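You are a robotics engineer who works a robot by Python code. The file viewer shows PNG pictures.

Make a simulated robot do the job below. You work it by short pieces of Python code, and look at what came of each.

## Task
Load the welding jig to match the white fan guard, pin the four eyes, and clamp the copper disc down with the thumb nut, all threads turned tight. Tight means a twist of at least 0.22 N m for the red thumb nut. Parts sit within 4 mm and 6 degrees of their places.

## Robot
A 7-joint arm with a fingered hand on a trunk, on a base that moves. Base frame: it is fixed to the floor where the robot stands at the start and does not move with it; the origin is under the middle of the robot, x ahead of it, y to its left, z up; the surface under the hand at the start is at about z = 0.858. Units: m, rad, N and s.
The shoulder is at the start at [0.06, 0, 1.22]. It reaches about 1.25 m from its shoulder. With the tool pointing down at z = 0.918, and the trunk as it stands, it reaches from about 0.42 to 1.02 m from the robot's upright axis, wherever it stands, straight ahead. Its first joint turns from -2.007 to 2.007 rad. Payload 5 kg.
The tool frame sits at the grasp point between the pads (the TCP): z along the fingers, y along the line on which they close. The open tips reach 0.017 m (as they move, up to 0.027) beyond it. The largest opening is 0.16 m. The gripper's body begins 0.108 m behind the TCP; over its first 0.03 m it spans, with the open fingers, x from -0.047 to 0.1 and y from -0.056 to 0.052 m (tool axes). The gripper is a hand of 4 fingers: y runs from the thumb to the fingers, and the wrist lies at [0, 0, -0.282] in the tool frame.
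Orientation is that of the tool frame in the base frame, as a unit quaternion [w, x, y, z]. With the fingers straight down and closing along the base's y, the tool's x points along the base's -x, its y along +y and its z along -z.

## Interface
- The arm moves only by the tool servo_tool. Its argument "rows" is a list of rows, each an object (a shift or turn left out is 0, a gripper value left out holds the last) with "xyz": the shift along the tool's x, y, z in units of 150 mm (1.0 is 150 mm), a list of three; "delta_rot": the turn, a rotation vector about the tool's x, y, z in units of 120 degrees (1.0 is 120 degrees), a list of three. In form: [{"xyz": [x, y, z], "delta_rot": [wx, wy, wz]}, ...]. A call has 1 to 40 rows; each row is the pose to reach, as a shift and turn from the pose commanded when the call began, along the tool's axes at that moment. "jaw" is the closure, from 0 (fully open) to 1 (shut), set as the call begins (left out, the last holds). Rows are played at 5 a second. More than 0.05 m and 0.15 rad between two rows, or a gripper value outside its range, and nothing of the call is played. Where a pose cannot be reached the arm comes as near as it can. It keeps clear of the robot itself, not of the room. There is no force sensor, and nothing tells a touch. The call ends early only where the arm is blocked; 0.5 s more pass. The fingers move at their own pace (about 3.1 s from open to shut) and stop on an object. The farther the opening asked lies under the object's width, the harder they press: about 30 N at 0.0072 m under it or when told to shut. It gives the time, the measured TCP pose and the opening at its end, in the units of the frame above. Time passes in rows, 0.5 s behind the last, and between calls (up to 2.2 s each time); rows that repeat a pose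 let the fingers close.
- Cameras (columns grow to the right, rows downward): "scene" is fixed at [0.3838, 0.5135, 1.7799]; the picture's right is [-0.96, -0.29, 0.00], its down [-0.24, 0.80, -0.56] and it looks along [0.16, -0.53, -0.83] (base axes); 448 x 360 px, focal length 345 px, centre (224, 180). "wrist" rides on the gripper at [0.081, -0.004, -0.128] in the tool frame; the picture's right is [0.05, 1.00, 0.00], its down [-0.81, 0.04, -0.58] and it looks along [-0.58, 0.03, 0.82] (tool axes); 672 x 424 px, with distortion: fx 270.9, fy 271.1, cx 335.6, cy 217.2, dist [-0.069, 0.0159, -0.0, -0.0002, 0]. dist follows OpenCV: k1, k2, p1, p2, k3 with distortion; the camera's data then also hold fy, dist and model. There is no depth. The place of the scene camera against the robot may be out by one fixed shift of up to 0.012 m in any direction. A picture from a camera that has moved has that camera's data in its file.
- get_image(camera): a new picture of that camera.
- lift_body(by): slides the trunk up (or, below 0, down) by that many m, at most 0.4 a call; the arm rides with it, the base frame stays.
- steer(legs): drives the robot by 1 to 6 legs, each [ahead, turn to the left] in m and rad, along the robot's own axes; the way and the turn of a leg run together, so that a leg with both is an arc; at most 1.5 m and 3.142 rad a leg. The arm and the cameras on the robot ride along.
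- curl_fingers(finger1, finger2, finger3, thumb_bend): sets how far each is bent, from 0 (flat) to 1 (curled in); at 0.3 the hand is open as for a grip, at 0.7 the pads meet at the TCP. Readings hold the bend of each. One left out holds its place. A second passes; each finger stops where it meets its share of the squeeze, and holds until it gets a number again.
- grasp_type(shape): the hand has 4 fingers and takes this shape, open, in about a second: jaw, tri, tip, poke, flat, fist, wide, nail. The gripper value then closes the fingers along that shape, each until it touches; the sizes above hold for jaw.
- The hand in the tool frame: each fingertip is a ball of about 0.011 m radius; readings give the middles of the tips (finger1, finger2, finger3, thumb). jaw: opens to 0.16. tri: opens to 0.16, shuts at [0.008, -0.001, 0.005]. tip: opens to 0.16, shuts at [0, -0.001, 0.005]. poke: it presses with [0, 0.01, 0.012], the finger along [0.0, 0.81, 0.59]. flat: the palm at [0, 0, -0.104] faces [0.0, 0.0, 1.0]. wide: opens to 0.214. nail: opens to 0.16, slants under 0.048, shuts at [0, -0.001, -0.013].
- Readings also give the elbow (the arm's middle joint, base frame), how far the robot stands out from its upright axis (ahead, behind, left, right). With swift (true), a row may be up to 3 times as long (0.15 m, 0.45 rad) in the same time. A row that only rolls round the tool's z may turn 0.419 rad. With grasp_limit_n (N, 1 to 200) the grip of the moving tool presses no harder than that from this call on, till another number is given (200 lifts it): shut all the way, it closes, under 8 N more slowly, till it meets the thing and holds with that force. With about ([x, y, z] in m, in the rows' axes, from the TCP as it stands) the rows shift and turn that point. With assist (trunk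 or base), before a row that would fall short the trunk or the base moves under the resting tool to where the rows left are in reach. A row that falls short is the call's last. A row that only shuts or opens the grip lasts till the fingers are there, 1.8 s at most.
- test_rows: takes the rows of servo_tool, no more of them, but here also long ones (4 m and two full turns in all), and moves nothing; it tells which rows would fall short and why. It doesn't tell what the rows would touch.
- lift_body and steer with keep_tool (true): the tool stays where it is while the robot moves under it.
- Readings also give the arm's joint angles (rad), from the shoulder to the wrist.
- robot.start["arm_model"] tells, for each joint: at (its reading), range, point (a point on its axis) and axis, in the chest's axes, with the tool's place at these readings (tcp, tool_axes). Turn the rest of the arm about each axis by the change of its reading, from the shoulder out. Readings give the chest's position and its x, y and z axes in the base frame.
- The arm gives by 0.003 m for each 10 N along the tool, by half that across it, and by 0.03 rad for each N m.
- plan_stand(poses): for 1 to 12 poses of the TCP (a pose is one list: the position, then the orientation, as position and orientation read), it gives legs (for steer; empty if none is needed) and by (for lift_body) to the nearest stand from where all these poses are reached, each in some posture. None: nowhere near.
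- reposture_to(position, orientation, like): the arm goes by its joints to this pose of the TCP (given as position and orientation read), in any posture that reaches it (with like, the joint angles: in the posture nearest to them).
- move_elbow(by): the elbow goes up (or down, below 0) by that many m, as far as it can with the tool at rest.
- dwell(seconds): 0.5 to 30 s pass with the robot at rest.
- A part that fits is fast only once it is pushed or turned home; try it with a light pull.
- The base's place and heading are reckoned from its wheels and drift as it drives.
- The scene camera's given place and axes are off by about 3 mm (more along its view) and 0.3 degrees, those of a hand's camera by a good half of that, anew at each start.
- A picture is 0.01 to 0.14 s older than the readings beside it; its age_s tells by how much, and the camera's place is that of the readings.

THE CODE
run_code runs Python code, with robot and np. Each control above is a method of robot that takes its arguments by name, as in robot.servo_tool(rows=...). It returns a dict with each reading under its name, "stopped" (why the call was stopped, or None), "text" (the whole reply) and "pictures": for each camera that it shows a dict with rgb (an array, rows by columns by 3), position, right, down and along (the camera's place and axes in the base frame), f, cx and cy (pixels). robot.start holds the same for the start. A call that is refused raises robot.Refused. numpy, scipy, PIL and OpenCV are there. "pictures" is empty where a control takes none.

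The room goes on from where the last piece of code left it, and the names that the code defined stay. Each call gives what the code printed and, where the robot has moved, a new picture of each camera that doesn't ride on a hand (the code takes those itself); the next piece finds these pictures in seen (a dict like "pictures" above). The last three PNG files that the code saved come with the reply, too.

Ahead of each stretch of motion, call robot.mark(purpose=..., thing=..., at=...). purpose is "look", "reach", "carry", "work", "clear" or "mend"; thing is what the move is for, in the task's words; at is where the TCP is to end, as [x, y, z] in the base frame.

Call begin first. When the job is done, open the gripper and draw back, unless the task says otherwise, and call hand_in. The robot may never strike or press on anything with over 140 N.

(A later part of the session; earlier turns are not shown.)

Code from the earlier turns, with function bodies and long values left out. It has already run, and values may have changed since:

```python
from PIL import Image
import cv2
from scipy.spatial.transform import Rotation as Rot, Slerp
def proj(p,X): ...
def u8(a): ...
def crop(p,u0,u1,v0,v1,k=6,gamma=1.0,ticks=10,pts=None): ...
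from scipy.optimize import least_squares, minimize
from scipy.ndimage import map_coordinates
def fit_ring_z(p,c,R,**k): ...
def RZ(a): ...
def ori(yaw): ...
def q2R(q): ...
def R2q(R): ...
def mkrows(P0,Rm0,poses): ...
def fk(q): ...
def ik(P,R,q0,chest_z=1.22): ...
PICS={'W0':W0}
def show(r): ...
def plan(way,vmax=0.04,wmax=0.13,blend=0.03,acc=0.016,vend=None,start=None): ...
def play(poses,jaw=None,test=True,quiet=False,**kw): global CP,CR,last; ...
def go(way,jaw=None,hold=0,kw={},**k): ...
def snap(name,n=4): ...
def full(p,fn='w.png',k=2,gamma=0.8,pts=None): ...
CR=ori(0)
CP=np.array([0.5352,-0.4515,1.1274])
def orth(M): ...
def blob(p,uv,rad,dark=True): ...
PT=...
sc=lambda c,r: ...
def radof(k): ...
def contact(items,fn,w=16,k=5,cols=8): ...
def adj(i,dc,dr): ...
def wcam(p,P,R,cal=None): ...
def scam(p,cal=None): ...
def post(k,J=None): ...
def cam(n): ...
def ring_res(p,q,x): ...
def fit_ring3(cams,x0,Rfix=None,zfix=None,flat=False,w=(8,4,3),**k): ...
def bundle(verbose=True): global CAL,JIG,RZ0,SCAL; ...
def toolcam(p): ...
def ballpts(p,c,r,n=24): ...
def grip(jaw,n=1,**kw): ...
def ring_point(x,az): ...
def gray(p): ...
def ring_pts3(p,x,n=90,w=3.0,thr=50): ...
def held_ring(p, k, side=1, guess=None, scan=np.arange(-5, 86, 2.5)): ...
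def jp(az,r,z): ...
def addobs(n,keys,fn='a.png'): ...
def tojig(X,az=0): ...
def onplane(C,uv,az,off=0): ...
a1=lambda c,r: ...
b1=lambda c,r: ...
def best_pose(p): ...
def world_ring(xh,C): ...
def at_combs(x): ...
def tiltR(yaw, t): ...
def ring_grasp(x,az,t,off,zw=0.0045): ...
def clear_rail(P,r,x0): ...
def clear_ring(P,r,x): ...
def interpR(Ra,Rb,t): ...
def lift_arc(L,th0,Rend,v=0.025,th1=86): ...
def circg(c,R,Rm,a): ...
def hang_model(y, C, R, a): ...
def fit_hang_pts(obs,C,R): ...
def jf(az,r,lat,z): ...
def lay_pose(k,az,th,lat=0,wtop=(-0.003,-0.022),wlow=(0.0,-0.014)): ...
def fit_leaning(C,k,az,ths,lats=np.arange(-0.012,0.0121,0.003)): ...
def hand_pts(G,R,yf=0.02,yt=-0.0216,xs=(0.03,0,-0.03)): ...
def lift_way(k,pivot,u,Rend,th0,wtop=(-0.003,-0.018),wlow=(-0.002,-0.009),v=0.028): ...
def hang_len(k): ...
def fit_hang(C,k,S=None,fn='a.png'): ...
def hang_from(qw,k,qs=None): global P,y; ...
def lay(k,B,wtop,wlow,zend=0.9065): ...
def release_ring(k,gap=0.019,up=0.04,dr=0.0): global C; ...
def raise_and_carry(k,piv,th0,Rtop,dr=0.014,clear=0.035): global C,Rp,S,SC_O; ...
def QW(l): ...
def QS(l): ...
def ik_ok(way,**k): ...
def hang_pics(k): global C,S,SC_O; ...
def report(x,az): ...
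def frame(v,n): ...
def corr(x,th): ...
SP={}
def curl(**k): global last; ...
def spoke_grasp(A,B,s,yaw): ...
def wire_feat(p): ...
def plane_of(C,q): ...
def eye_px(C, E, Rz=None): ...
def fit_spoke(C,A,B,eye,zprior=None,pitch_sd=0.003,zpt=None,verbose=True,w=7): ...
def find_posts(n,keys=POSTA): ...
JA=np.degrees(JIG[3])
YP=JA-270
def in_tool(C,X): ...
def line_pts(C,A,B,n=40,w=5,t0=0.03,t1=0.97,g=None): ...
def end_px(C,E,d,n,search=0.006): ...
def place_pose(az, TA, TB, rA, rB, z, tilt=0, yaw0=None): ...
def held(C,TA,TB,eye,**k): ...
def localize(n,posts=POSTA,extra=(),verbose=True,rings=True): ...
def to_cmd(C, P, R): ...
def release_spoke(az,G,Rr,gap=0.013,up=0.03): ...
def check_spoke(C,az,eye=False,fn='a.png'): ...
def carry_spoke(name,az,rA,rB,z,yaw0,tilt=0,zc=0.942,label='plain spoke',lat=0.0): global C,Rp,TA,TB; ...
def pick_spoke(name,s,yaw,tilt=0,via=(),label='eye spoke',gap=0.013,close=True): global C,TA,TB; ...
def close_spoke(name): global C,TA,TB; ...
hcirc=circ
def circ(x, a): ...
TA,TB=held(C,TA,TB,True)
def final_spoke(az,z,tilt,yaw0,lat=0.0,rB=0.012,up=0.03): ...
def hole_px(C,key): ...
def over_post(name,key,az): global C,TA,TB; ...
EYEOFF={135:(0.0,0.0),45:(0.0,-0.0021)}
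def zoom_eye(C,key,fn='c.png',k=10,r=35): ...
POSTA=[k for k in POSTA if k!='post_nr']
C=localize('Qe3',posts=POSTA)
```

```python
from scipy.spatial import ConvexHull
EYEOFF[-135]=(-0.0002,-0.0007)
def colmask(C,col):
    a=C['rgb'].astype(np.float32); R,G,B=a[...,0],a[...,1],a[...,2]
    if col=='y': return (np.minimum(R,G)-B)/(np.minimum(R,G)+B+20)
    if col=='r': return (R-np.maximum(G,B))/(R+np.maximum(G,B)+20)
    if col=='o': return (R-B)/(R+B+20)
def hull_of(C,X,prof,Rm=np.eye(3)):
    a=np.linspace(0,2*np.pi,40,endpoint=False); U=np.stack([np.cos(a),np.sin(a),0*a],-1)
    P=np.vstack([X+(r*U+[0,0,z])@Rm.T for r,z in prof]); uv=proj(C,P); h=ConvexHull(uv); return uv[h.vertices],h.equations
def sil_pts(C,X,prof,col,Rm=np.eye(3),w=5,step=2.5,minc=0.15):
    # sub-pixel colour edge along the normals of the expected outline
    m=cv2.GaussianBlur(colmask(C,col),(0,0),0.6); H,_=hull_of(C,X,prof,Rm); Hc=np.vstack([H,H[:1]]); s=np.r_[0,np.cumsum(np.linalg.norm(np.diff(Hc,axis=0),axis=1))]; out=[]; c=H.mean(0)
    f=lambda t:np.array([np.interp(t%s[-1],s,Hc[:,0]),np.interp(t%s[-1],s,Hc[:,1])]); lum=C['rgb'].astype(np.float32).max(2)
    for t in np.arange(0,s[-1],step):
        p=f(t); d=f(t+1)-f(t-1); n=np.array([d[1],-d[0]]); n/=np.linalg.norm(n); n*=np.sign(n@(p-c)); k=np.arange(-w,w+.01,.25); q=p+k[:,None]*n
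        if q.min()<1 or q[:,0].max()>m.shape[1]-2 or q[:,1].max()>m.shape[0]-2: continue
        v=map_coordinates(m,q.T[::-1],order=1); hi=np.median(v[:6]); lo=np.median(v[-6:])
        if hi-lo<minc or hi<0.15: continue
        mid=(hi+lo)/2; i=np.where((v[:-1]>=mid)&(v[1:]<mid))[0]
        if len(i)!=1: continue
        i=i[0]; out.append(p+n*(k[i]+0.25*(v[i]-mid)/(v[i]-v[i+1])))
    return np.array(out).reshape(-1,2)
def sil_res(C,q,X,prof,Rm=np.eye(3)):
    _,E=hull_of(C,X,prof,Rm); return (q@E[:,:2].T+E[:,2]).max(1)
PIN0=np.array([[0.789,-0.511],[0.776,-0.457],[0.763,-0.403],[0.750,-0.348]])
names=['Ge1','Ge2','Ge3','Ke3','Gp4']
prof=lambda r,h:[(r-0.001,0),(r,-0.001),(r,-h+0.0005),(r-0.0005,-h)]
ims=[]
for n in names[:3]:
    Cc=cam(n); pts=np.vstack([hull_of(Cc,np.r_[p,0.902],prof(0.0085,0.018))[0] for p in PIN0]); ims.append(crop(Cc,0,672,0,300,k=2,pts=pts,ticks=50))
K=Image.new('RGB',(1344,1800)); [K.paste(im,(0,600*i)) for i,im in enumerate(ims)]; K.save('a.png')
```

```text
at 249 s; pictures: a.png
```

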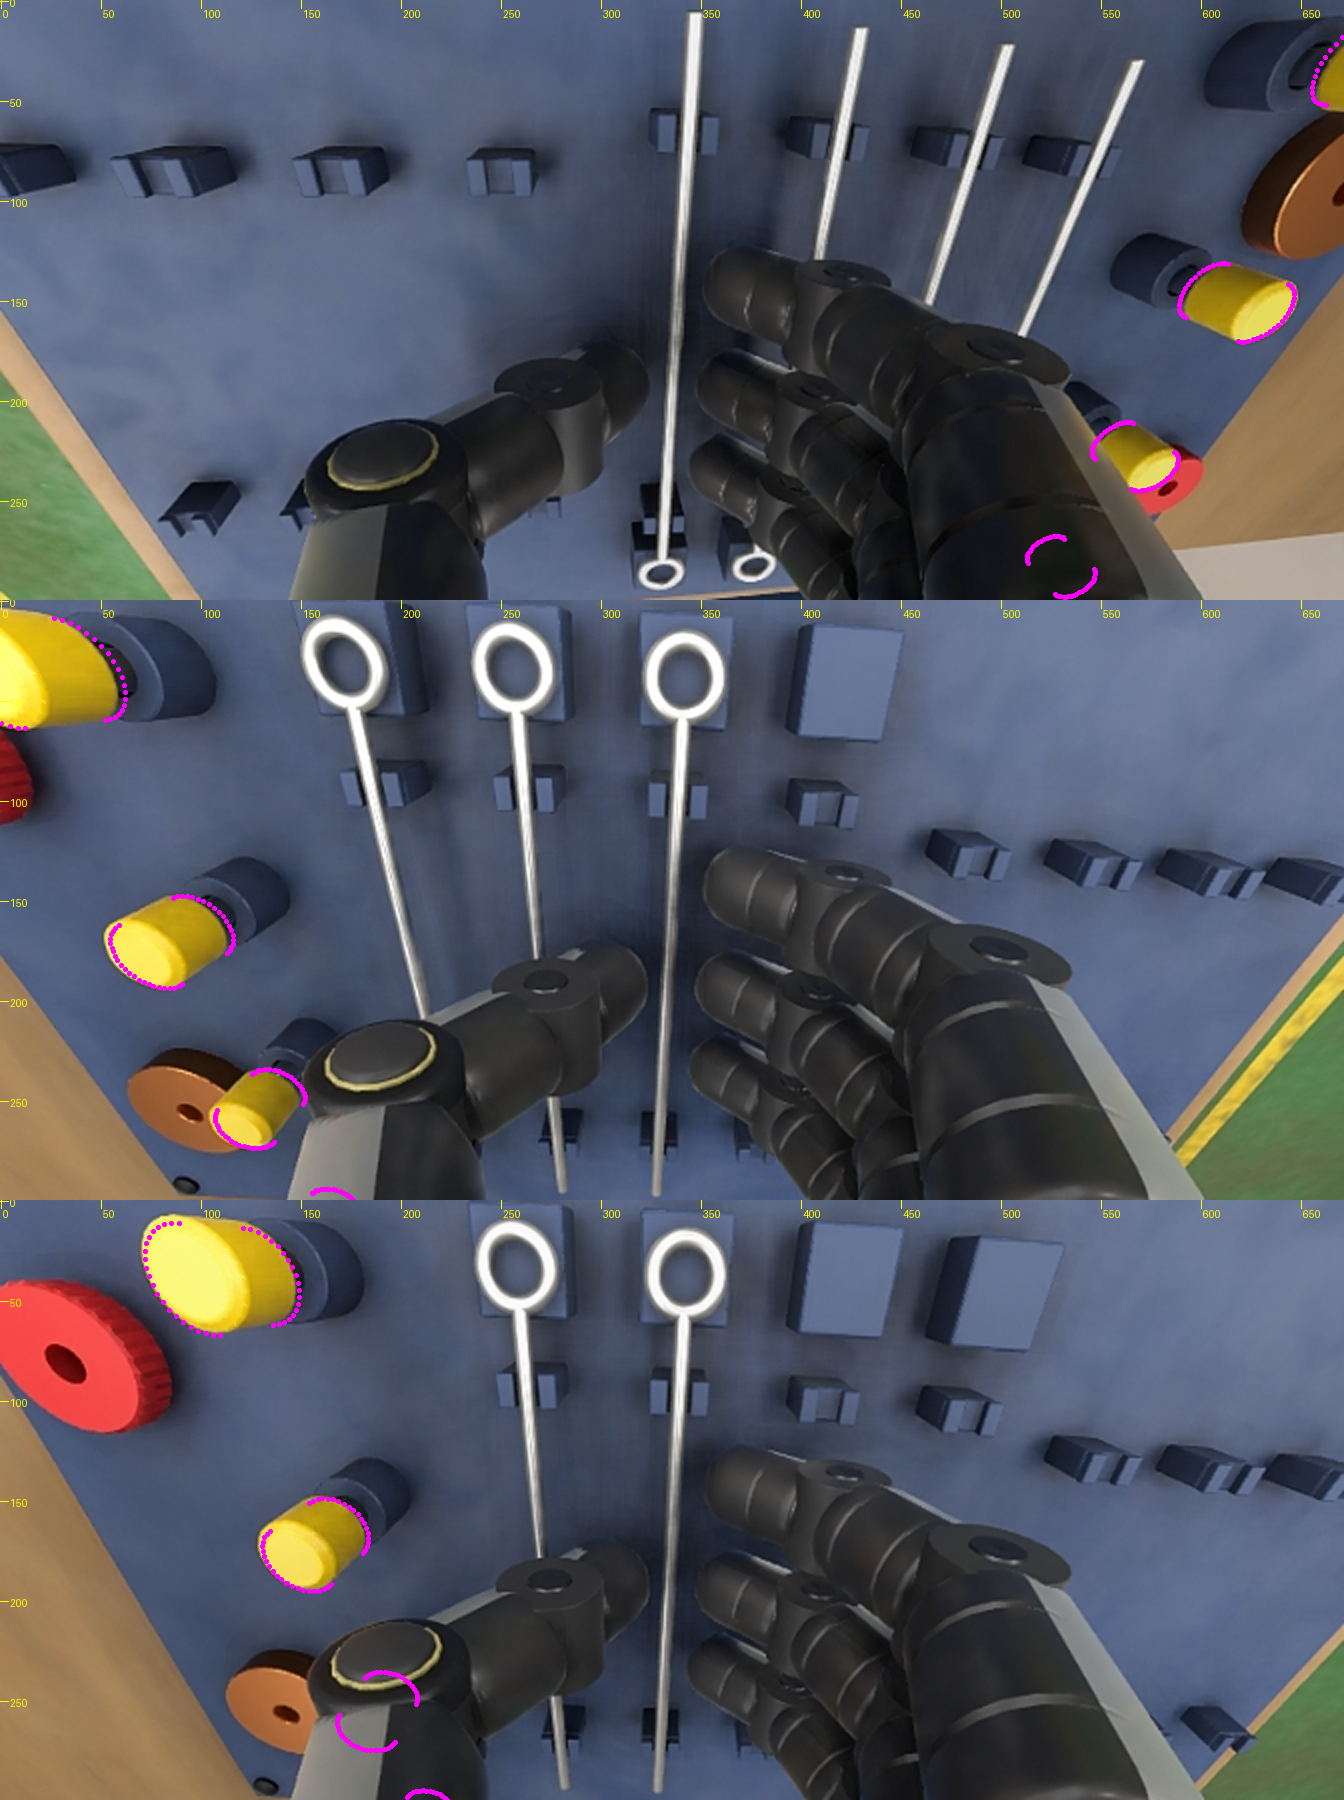

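```python
def fit_parts(names,PIN,zt,pr,ph,verbose=True):
    Cs={n:cam(n) for n in names}
    for it in range(2):
        ob=[]
        for n,Cc in Cs.items():
            for i,p in enumerate(PIN):
                X=np.r_[p,zt]
                if (X-Cc['position'])@Cc['along']<0.05: continue
                u=proj(Cc,X)
                if not(-20<u[0]<690 and -20<u[1]<400): continue
                q=sil_pts(Cc,X,prof(pr,ph),'y',w=5 if it==0 else 3)
                if len(q)>10: ob.append((n,i,q))
        def cams(x): return {n:wcam(PICS[n],Cs[n]['P']+x[11+6*j:14+6*j],Rot.from_rotvec(x[14+6*j:17+6*j]).as_matrix()@Cs[n]['R']) for j,n in enumerate(names)}
        def f(x):
            cc=cams(x); d=x[11:].reshape(-1,6); r=[(d/[.0006,.0006,.0006,.0015,.0015,.0015]).ravel()]
            for n,i,q in ob: r.append(sil_res(cc[n],q,np.r_[x[2*i:2*i+2],x[8]],prof(x[9],x[10]))/1.0)
            return np.concatenate(r)
        r=least_squares(f,np.r_[PIN.ravel(),zt,pr,ph,np.zeros(6*len(names))],x_scale=1e-3,loss='soft_l1',f_scale=0.7); x=r.x; PIN=x[:8].reshape(4,2); zt,pr,ph=x[8:11]
    if verbose: print([(n,i,len(q)) for n,i,q in ob]); print(PIN.round(4),zt.round(4),pr.round(4),ph.round(4),'rms',np.sqrt(np.mean(r.fun**2)).round(2)); print((x[11:].reshape(-1,6)*1e3).round(1))
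    return PIN,zt,pr,ph
PIN,PZT,PR_,PH_=fit_parts(['Ge1','Ge2','Ke2','Ge3','Ke3','Gp4','Gp3','W0'],PIN0,0.902,0.0085,0.018)
print(np.diff(PIN,axis=0).round(4)); A,B=SP['e4']; d=(B-A)/0.168
for p in PIN: v=p-A[:2]; print(round(v@d[:2],4),round(v@[d[1],-d[0]],4))
```

```text
[('Ge1', 1, 38), ('Ge1', 2, 61), ('Ge2', 0, 58), ('Ge2', 1, 67), ('Ge2', 2, 52), ('Ke2', 0, 56), ('Ke2', 1, 66), ('Ke2', 2, 45), ('Ge3', 0, 88), ('Ge3', 1, 62), ('Ke3', 0, 88), ('Ke3', 1, 61), ('Gp4', 2, 27), ('Gp4', 3, 45), ('Gp3', 3, 24), ('W0', 0, 16), ('W0', 1, 16), ('W0', 2, 15), ('W0', 3, 16)]
[[ 0.7897 -0.5115]
 [ 0.7772 -0.4573]
 [ 0.7646 -0.4028]
 [ 0.7519 -0.3475]] 0.9021 0.0087 0.0178 rms 0.33
[[-0.2  0.   0.1  1.6  0.1 -0.5]
 [-0.2 -0.3 -0.1 -0.3  0.  -0.1]
 [-0.2  0.1 -0.2  0.1  0.1 -0.1]
 [ 0.2  0.1  0.1 -0.3 -0.1  0.3]
 [ 0.2  0.  -0.2 -0.4  0.   0.6]
 [ 0.3  0.1  0.3 -0.  -0.3  0.1]
 [ 0.1 -0.   0.1  0.1 -0.1 -0.1]
 [-0.  -0.1 -0.1 -0.   0.2 -0.1]]
[[-0.0125  0.0542]
 [-0.0126  0.0545]
 [-0.0127  0.0553]]
0.0021 0.0518
0.0577 0.0519
0.1137 0.0521
0.1704 0.0522
at 249 s; pictures: none, as the robot has not moved
```

```python
SP['e4']=(SP['e4'][0]+[0.0003,0,-0.0003],SP['e4'][1]+[0.0003,0,-0.0003])
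e=pick_spoke('e4',0.085,YP,tilt=0)
```

```text
t 252.5 pos [0.7189, -0.4432, 0.8828] cmd [ 0.7202 -0.4426  0.8814] rot err deg [-0.18  0.14 -0.23] gap 0.0127 stopped None
   q [0.007, 1.33, -1.121, 1.375, 1.22, 1.194, 1.658] chest z 1.2189 bend [0.67, 0.67, 0.67, 0.66] tips [[0.0302, 0.0168, 0.0068], [-0.0006, 0.0168, 0.0067], [-0.0305, 0.0166, 0.0056], [-0.0004, -0.0199, 0.0044]]
spoke [ 0.7395 -0.5253  0.8754] [ 0.7016 -0.3616  0.8753] yaw -76.97 pitch 0.04 n 26 res 0.07 ends [343.8  14.4] [328.7 289.6]
wire in tool [-0.0003 -0.0008  0.0064] true-cmd [-0.7 -0.3  0.5]
at 253 s; pictures: scene, a.png
```

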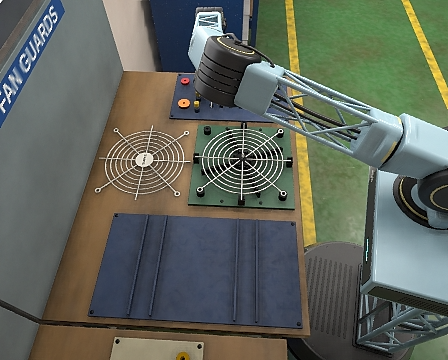

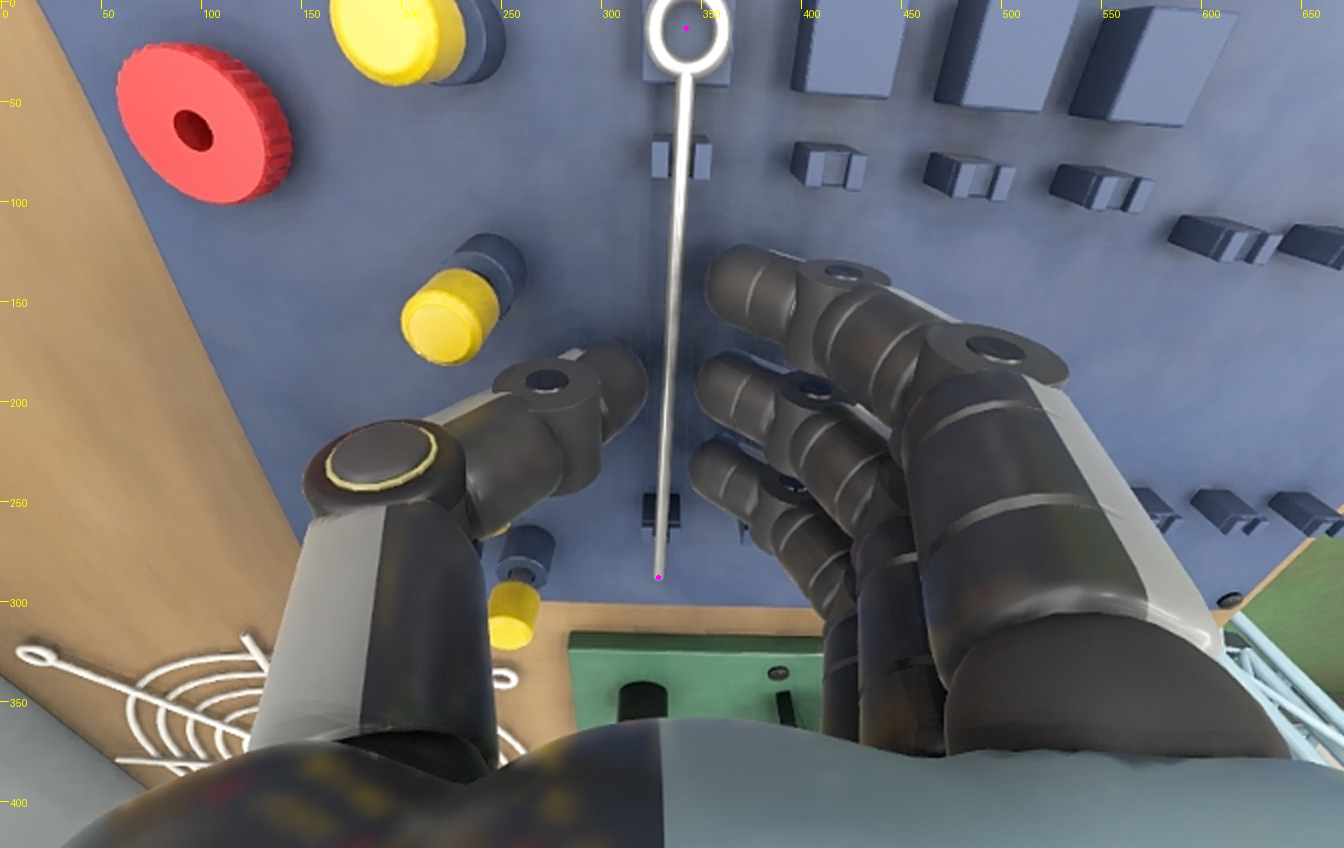

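```python
close_spoke('e4')
```

```text
t 253.9 pos [0.7192, -0.4428, 0.8815] cmd [ 0.7202 -0.4426  0.8814] rot err deg [-0.02  0.16 -0.23] gap 0.0013 stopped None
   q [0.007, 1.33, -1.121, 1.375, 1.22, 1.192, 1.658] chest z 1.2188 bend [0.7, 0.7, 0.7, 0.69] tips [[0.03, 0.009, 0.0072], [-0.0002, 0.0096, 0.0055], [-0.0299, 0.0102, 0.0059], [0.0002, -0.0129, 0.0045]]
prior [ 0.0848 -0.0006  0.0062] [-0.0832 -0.0002  0.0062]
spoke [-0.0851 -0.0023 -0.0056] [ 0.0829  0.     -0.0054] yaw -179.23 pitch -0.07 n 22 res 0.07 ends [341.3  12.9] [329.5 290.5]
in hand [ 0.0851 -0.0023  0.0056] [-0.0829  0.      0.0054]
at 254 s; pictures: scene, b.png
```

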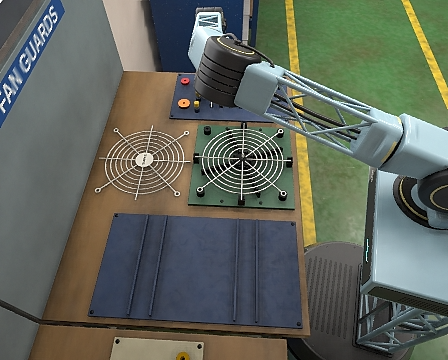

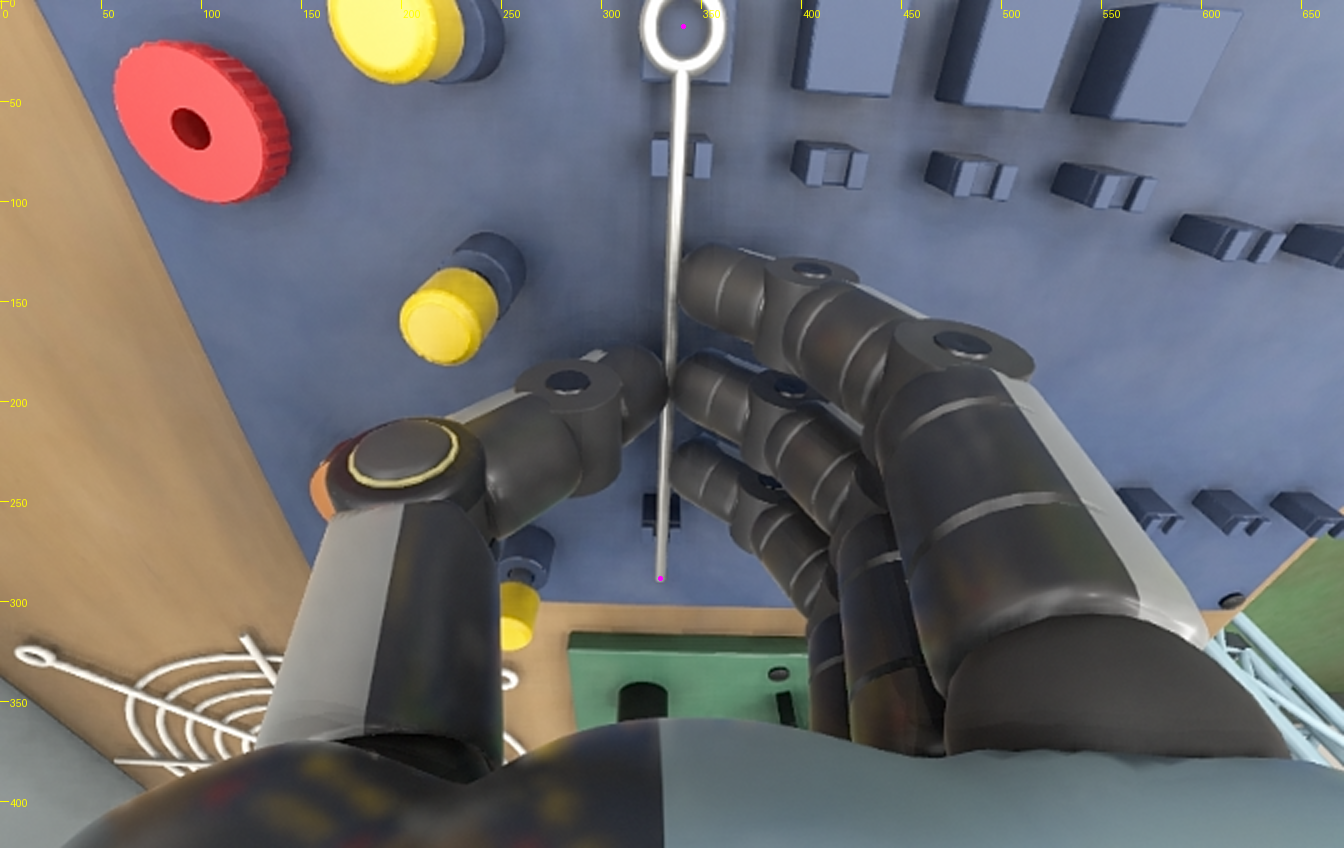

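```python
carry_spoke('e4',-45,0.180,0.012,0.9038,-212,tilt=-3.5,label='eye spoke',lat=0.0003)
d=over_post('Pe4','post_fr',-45)
zoom_eye(C,'post_fr')
```

```text
t 257.7 pos [0.6073, -0.2091, 0.9035] cmd [ 0.6082 -0.2093  0.9038] rot err deg [-0.1  -0.05 -0.15] gap 0.0013 stopped None
   q [-0.463, 1.073, -1.079, 2.005, 1.194, 0.915, 0.866] chest z 1.2202 bend [0.7, 0.7, 0.7, 0.69] tips [[0.0302, 0.0089, 0.0054], [-0.0002, 0.0096, 0.0055], [-0.0299, 0.0102, 0.0059], [0.0002, -0.0129, 0.0045]]
loc Pe4 posts 0 ring pts 64 d [-0.  -0.2 -0.  -0.1  0.2  0.1] res [] true-cmd [-0.5  0.5 -0.2]
spoke [-0.0852 -0.0022 -0.0053] [ 0.0828  0.0001 -0.0053] yaw -179.21 pitch -0.02 n 22 res 0.07 ends [341.7  12.6] [329.9 290.6]
[1.794e-01 1.000e-04 8.983e-01] [1.140e-02 7.000e-04 8.982e-01]
loc Pe4 posts 1 ring pts 64 d [ 0.1 -0.4  0.1 -0.1  0.1  0.1] res [[0.0, -0.0]] true-cmd [-0.4  0.3 -0. ]
hole [338.8  13.8] eye-hole mm [-0.3  0.  15.3] B [1.170e-02 6.000e-04 8.984e-01]
at 258 s; pictures: scene, w.png, c.png
```

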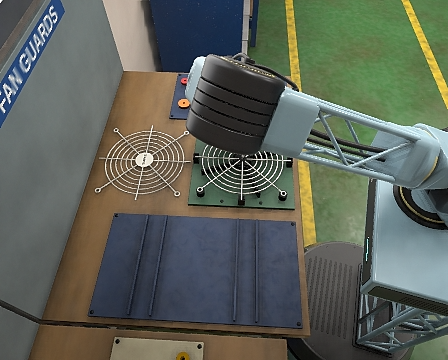

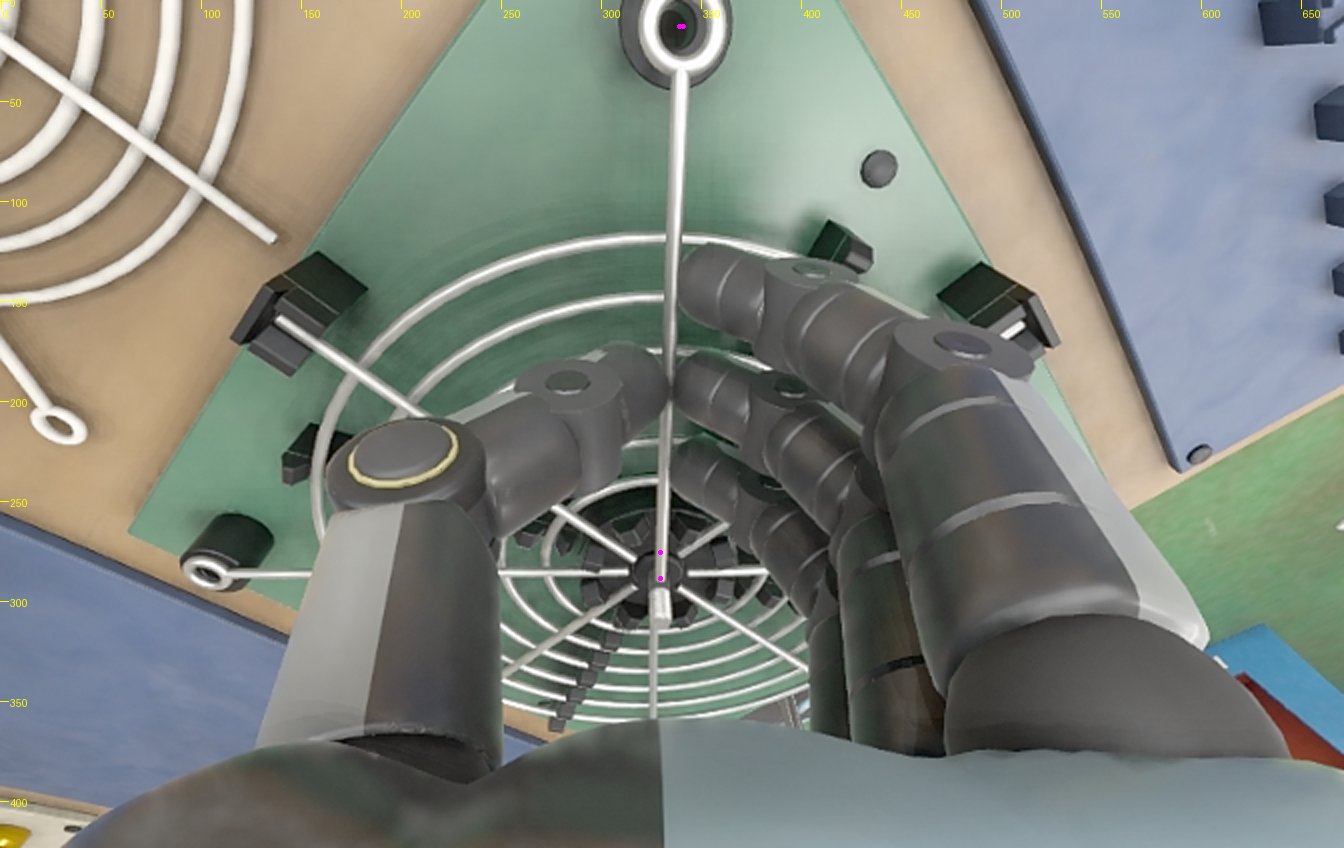

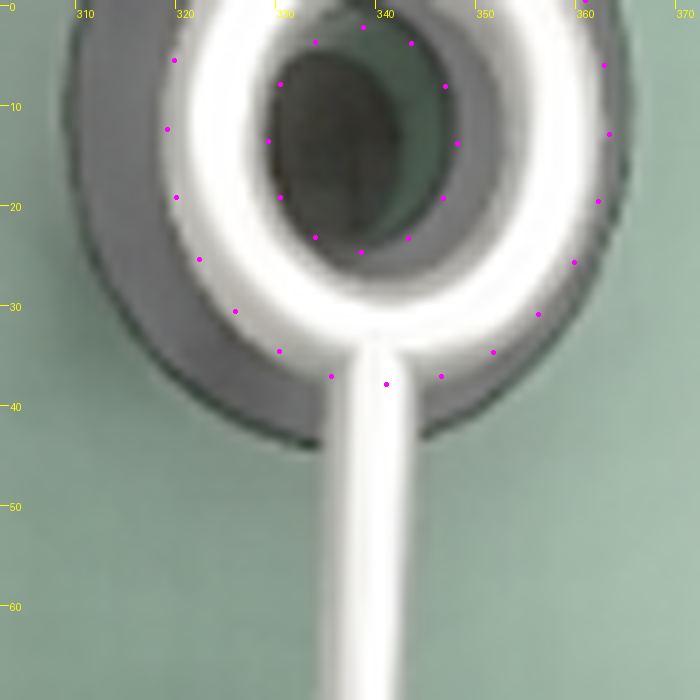

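```python
go([(CP+RZ(JA-45)@[0.0007,0.0002,-0.0006],CR.copy(),0.004)],acc=0.004)
release_spoke(-45,CP.copy(),CR.copy(),up=0.033)
POSTA=[]
p=snap('Qe4',3); C=localize('Qe4',posts=POSTA)
try: A,B=check_spoke(C,-45,eye=True)
except Exception as ex: print(ex)
full(C,'b.png',gamma=0.6)
```

```text
t 258.1 pos [0.6082, -0.21, 0.904] cmd [ 0.6089 -0.2095  0.9032] rot err deg [-0.1  -0.05 -0.15] gap 0.0013 stopped None
   q [-0.461, 1.075, -1.079, 2.002, 1.192, 0.915, 0.867] chest z 1.2202 bend [0.7, 0.7, 0.7, 0.69] tips [[0.0302, 0.0089, 0.0054], [-0.0002, 0.0096, 0.0055], [-0.0299, 0.0102, 0.0059], [0.0002, -0.0129, 0.0045]]
t 260.9 pos [0.6089, -0.2092, 0.9364] cmd [ 0.6089 -0.2095  0.9362] rot err deg [-0.1  -0.05 -0.26] gap 0.0121 stopped None
   q [-0.487, 1.04, -1.129, 2.005, 1.143, 0.951, 0.892] chest z 1.2205 bend [0.66, 0.67, 0.67, 0.67] tips [[0.0302, 0.0169, 0.0079], [-0.0005, 0.017, 0.0074], [-0.0296, 0.0169, 0.0062], [0.0004, -0.0185, 0.0041]]
loc Qe4 posts 0 ring pts 88 d [ 0.1 -0.1 -0.4 -0.3 -0.4  0. ] res [] true-cmd [-0.1  0.1  0.1]
spoke [ 0.6806 -0.2552  0.8855] [ 0.5387 -0.1652  0.8855] yaw -32.39 pitch 0.01 n 28 res 0.06 ends [337.   17.6] [327.9 249.7]
-45 [ 0.1805 -0.0012  0.8855] [1.260e-02 3.000e-04 8.855e-01]
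at 261 s; pictures: scene, a.png, b.png
```

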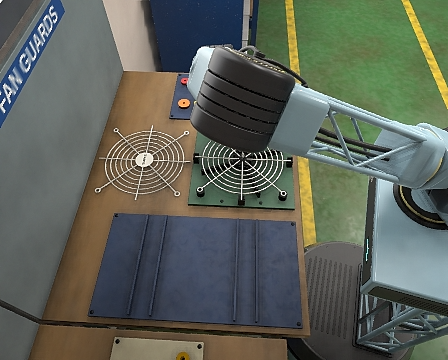

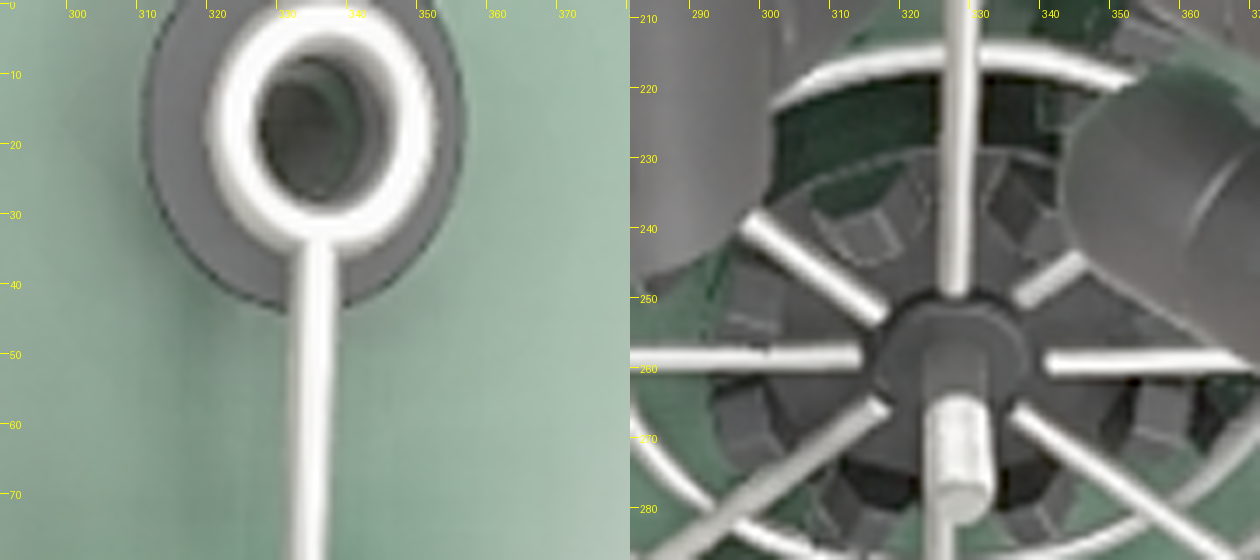

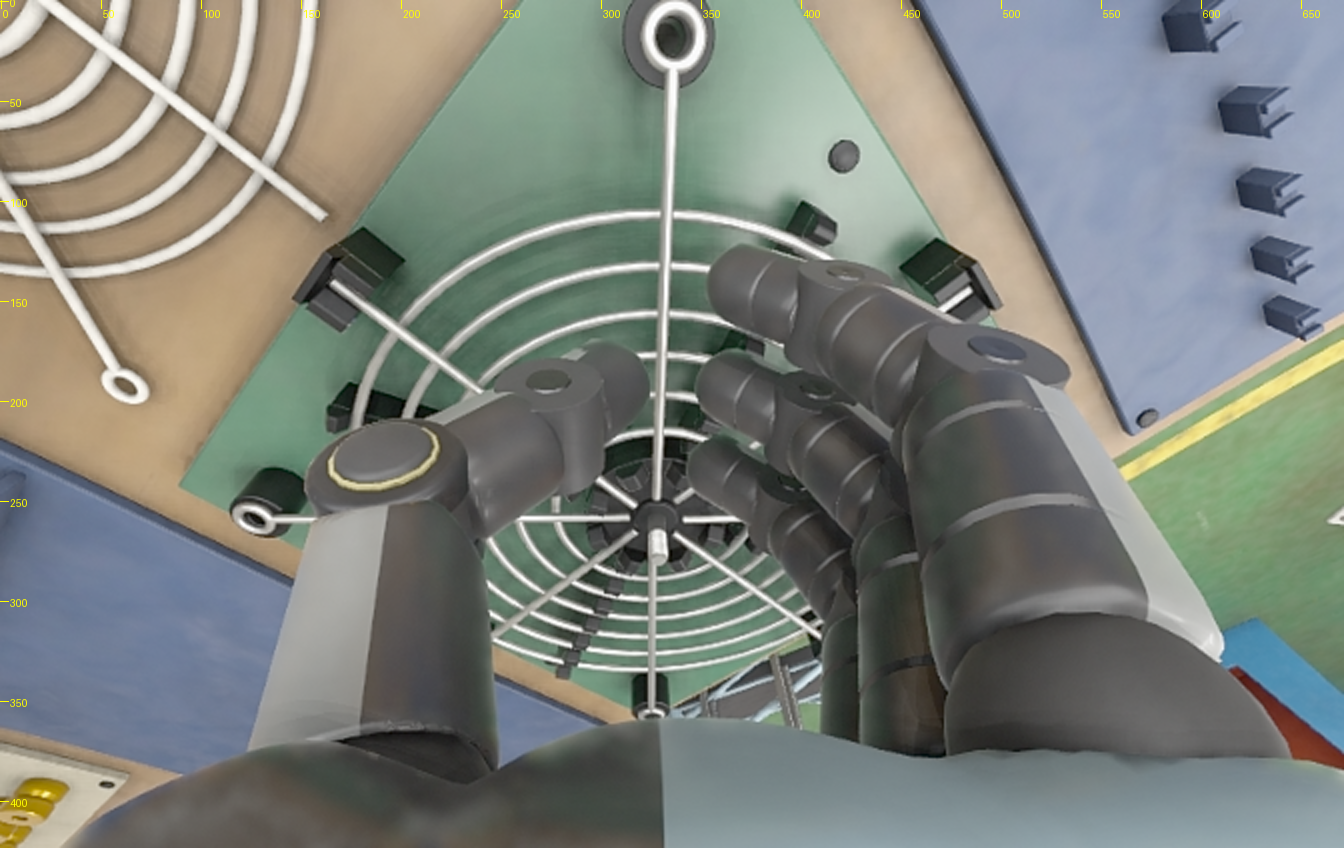

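```python
EYEOFF[-45]=(0.0001,-0.0013)
PIN,PZT,PR_,PH_=fit_parts(['Ge1','Ge2','Ge3','Ke3','Ge4','Ke4','Gp4','W0'],PIN,PZT,PR_,PH_)
ims=[crop(cam('Ge4'),235,295,255,330,k=9,gamma=0.55),crop(cam('Ge1'),550,660,110,185,k=9,gamma=0.55)]
K=Image.new('RGB',(540+990,675)); K.paste(ims[0],(0,0)); K.paste(ims[1],(540,0)); K.save('a.png')
def tilt2(yaw,tx=-3.3,ty=0):  # ty>0: wrist leans toward the camera side
    R=tiltR(yaw,tx); ax=ori(yaw)[:,1]; Rt=Rot.from_rotvec(ax*np.radians(ty)).as_matrix()@R
    if ty and np.sign(-Rt[:,2]@ori(yaw)[:,0])!=np.sign(ty): Rt=Rot.from_rotvec(-ax*np.radians(ty)).as_matrix()@R
    return Rt
for yaw in (-212,-192):
  for ty in (6,9,12,15):
    R=tilt2(yaw,-3.3,ty); X=PT['post_nl']
    rows=mkrows(CP,CR,[(np.array([0.5,-0.15,0.96]),R),(np.r_[X[:2],0.95],R),(np.r_[X[:2],0.925],R),(np.r_[X[:2],0.90],R)])
    print(yaw,ty,robot.test_rows(rows=rows)['text'][:260].replace('\n',' | '))
```

```text
[('Ge1', 1, 39), ('Ge1', 2, 61), ('Ge2', 0, 55), ('Ge2', 1, 67), ('Ge2', 2, 50), ('Ge3', 0, 88), ('Ge3', 1, 62), ('Ke3', 0, 88), ('Ke3', 1, 62), ('Ge4', 0, 50), ('Ge4', 1, 60), ('Ge4', 3, 39), ('Ke4', 0, 49), ('Ke4', 1, 60), ('Ke4', 3, 28), ('Gp4', 3, 46), ('W0', 0, 16), ('W0', 1, 16), ('W0', 2, 15), ('W0', 3, 17)]
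[[ 0.7898 -0.5114]
 [ 0.7773 -0.4571]
 [ 0.7648 -0.4027]
 [ 0.752  -0.3476]] 0.902 0.0087 0.0177 rms 0.3
[[-0.2  0.1  0.   1.7  0.2 -0.4]
 [-0.2 -0.2 -0.1 -0.5  0.   0. ]
 [ 0.1  0.1  0.1 -0.2 -0.1  0.1]
 [ 0.1  0.1 -0.1 -0.3 -0.   0.6]
 [ 0.2 -0.1  0.1  0.2  0.  -0.2]
 [-0.2 -0.  -0.2  0.4 -0.   0.1]
 [ 0.2 -0.   0.2  0.1 -0.2 -0.2]
 [-0.  -0.  -0.1  0.   0.2 -0.1]]
-212 6 would fall short: row 2, 3 (row 2: joint 4 at its end (1 is at the shoulder); short by 0.005 m and 0.0 rad; the last pose is in reach with the trunk moved by 0.05 m; with assist the robot looks for a place from which the rows are in reach) | fingertips at the la
-212 9 every row is in reach | fingertips at the last pose, as now bent (base frame): [[0.39, -0.094, 0.889], [0.365, -0.078, 0.894], [0.34, -0.062, 0.9], [0.384, -0.048, 0.895]]
-212 12 every row is in reach | fingertips at the last pose, as now bent (base frame): [[0.389, -0.094, 0.888], [0.364, -0.078, 0.894], [0.34, -0.062, 0.901], [0.384, -0.048, 0.895]]
-212 15 every row is in reach | fingertips at the last pose, as now bent (base frame): [[0.389, -0.093, 0.886], [0.364, -0.078, 0.894], [0.34, -0.062, 0.903], [0.383, -0.048, 0.895]]
-192 6 would fall short: row 2, 3, 4 (row 2: joint 4 at its end (1 is at the shoulder); short by 0.009 m and 0.0 rad; the last pose is in reach with the trunk moved by 0.05 m; with assist the robot looks for a place from which the rows are in reach) | fingertips at the
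-192 9 every row is in reach | fingertips at the last pose, as now bent (base frame): [[0.399, -0.087, 0.889], [0.37, -0.081, 0.894], [0.341, -0.074, 0.9], [0.378, -0.046, 0.895]]
-192 12 every row is in reach | fingertips at the last pose, as now bent (base frame): [[0.399, -0.087, 0.888], [0.37, -0.081, 0.894], [0.342, -0.074, 0.901], [0.378, -0.046, 0.895]]
-192 15 every row is in reach | fingertips at the last pose, as now bent (base frame): [[0.398, -0.087, 0.886], [0.37, -0.081, 0.894], [0.342, -0.074, 0.903], [0.377, -0.046, 0.895]]
at 261 s; pictures: scene, a.png
```

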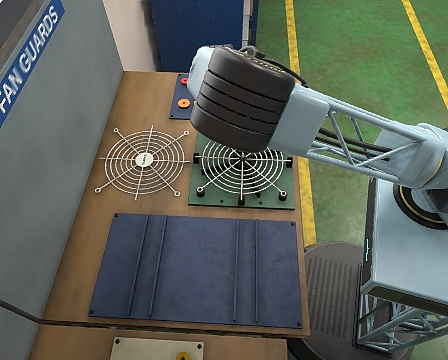

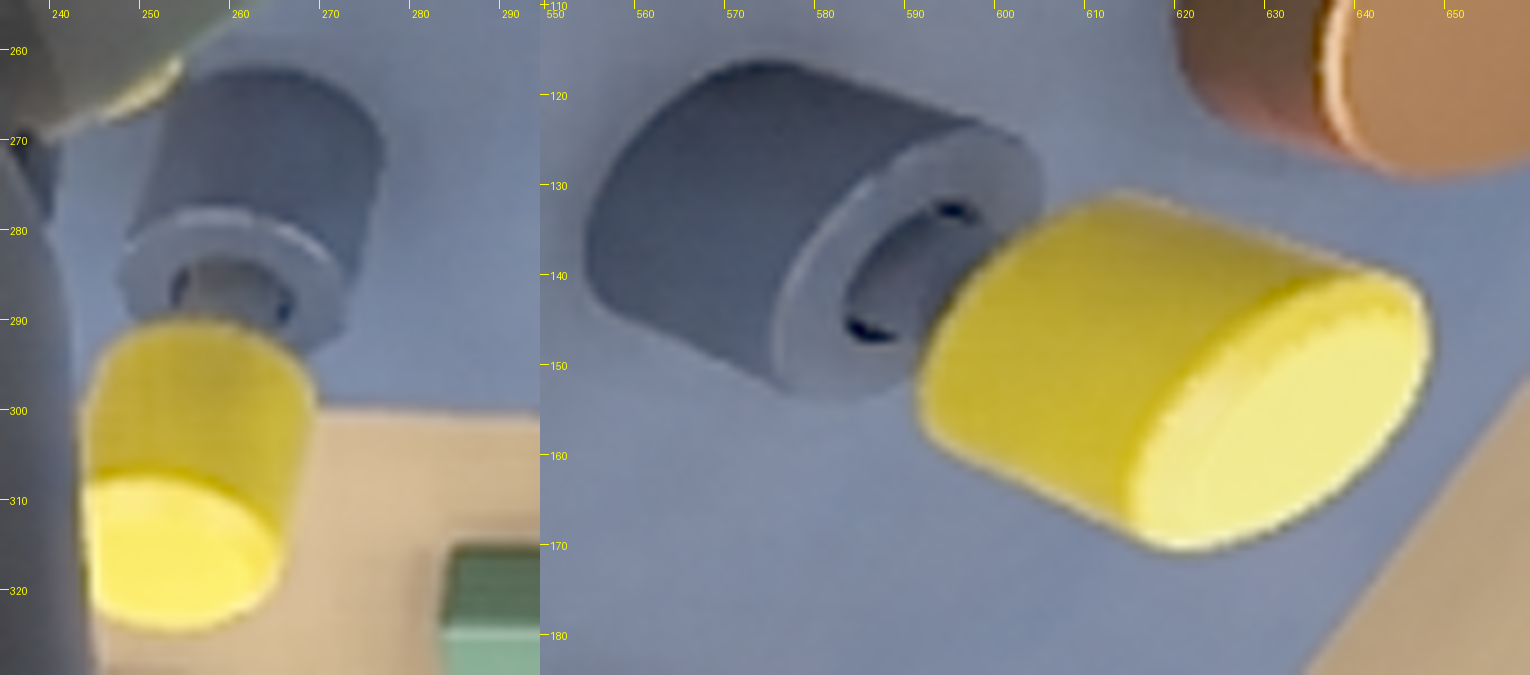

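```python
GD=0.0065; GP=np.array([0,-0.0009,0.0054])   # grip depth under the head's top; pinch point in the tool
def fit_head(C,X,free_z=False,Rm=np.eye(3)):
    X=np.array(X,float)
    for it in range(2):
        q=sil_pts(C,X,prof(PR_,PH_),'y',Rm=Rm,w=5 if it==0 else 3,step=2); X0=X.copy()
        r=least_squares(lambda d:np.r_[sil_res(C,q,X0+d,prof(PR_,PH_),Rm),d[2]/(0.002 if free_z else 0.0001)],np.zeros(3),x_scale=1e-3,loss='cauchy',f_scale=0.5); X=X0+r.x
    return X,len(q),np.median(abs(r.fun))
def reach_pin(i,R,via=()):
    global C
    G=np.r_[PIN[i],PZT-GD]-R@GP
    robot.mark(purpose='reach',thing='yellow pin',at=G.tolist())
    go(list(via)+[(G+[0,0,0.036],R),(G,R,0.012)],blend=0.03,jaw=1-0.030/0.16,wmax=0.14)
    p=snap('Gn%d'%i,3); C=cam('Gn%d'%i); X,n,e=fit_head(C,np.r_[PIN[i],PZT]); print('pin',X.round(4),n,round(e,2),'grip point in tool',in_tool(C,X-[0,0,GD]),'true-cmd',((C['P']-CP)*1e3).round(1))
    crop(C,230,440,110,280,k=6,gamma=0.6,pts=hull_of(C,X,prof(PR_,PH_))[0][::2]).save('a.png'); return X
Rn=tilt2(-212)
X=reach_pin(0,Rn)
```

```text
t 264.0 pos [0.7878, -0.5126, 0.9008] cmd [ 0.7895 -0.5119  0.9009] rot err deg [ 0.3  -0.07  0.17] gap 0.029 stopped None
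   q [0.194, 1.386, -1.073, 0.962, 1.07, 1.264, 1.098] chest z 1.2222 bend [0.62, 0.63, 0.62, 0.63] tips [[0.0302, 0.0253, 0.0066], [0.0003, 0.0243, 0.0072], [-0.0304, 0.0261, 0.0058], [0.0, -0.0278, 0.004]]
pin [ 0.7906 -0.512   0.902 ] 59 0.1 grip point in tool [ 0.0012 -0.0018  0.0053] true-cmd [-0.8 -0.7 -0.1]
at 264 s; pictures: scene, a.png
```

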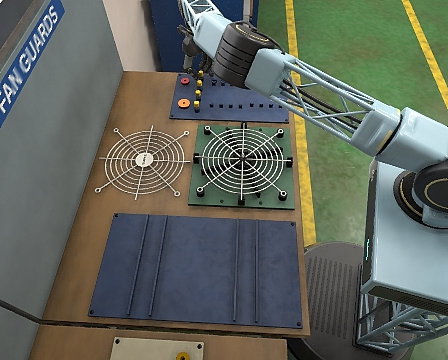

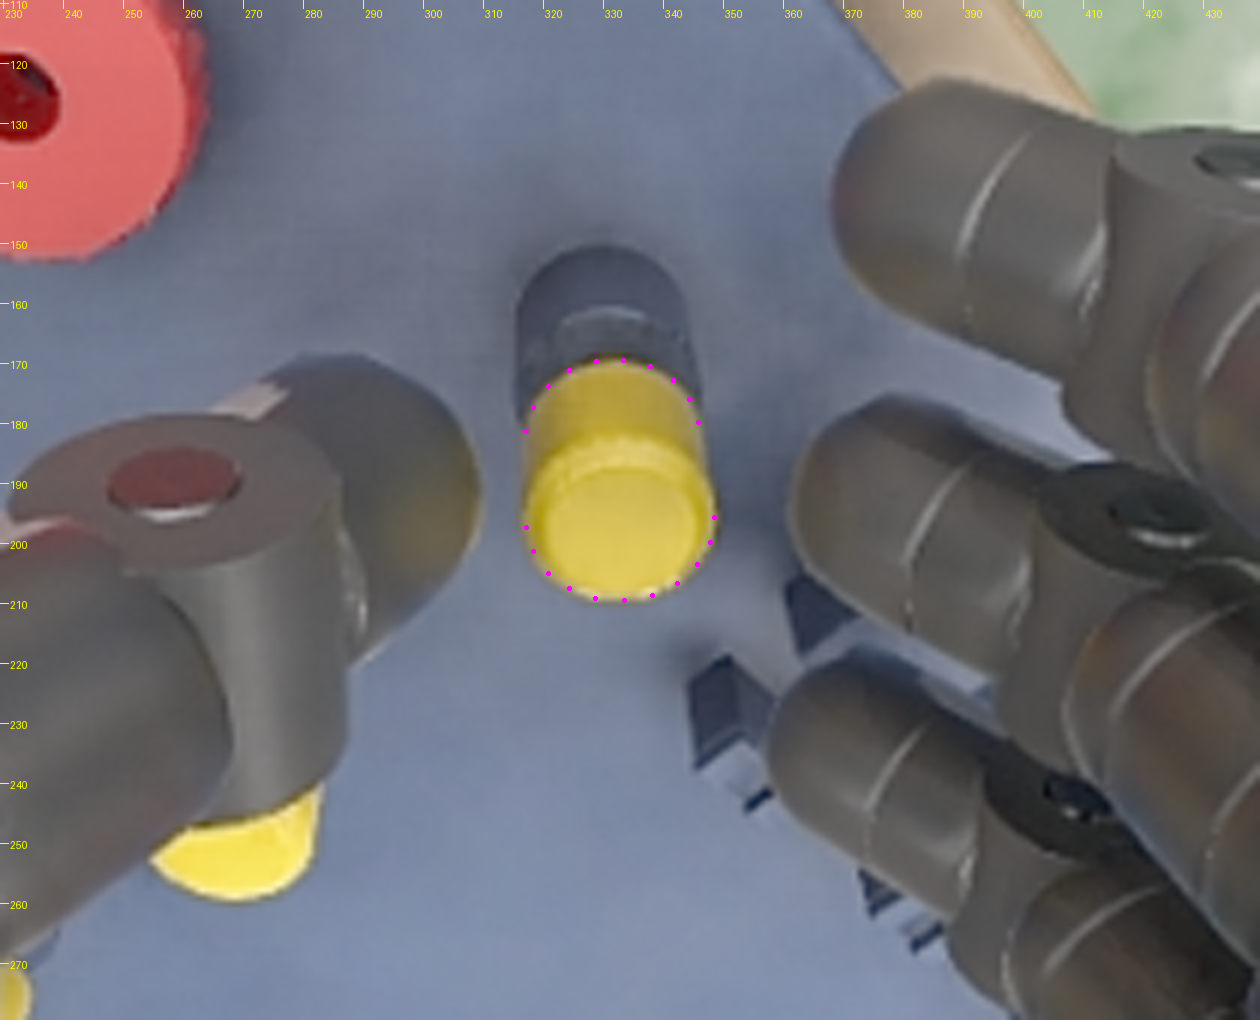

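```python
def close_pin(i,X,F=14):
    global C,TH
    e=in_tool(C,X-[0,0,GD])-GP
    if np.hypot(e[0],e[1])>0.0009: go([(CP+CR@np.array([e[0],e[1],0]),CR.copy(),0.004)],acc=0.004)
    grip(1-0.011/0.16,n=2,grasp_limit_n=F)
    p=snap('Kn%d'%i,3); C=cam('Kn%d'%i); X,n,e=fit_head(C,X); TH=in_tool(C,X); print('pin',X.round(4),n,round(e,2),'grip point in tool',in_tool(C,X-[0,0,GD]))
    crop(C,230,440,110,280,k=6,gamma=0.6,pts=hull_of(C,X,prof(PR_,PH_))[0][::2]).save('b.png'); return X
X=close_pin(0,X)
```

```text
t 264.5 pos [0.7908, -0.5115, 0.901] cmd [ 0.791  -0.5118  0.9009] rot err deg [ 0.3  -0.07  0.17] gap 0.029 stopped None
   q [0.194, 1.388, -1.073, 0.955, 1.068, 1.265, 1.103] chest z 1.2222 bend [0.62, 0.63, 0.62, 0.63] tips [[0.0302, 0.0253, 0.0066], [0.0003, 0.0243, 0.0072], [-0.0304, 0.0261, 0.0058], [0.0, -0.0278, 0.004]]
t 266.1 pos [0.7904, -0.5117, 0.9009] cmd [ 0.791  -0.5118  0.9009] rot err deg [ 0.3  -0.07  0.17] gap 0.0133 stopped None
   q [0.194, 1.388, -1.073, 0.955, 1.068, 1.265, 1.103] chest z 1.2222 bend [0.71, 0.65, 0.7, 0.67] tips [[0.0301, 0.0091, 0.0036], [-0.0007, 0.0197, 0.007], [-0.0299, 0.0123, 0.0032], [-0.0005, -0.016, 0.0015]]
pin [ 0.7884 -0.5131  0.902 ] 41 0.46 grip point in tool [-0.0012  0.0021  0.0055]
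at 266 s; pictures: scene, b.png
```

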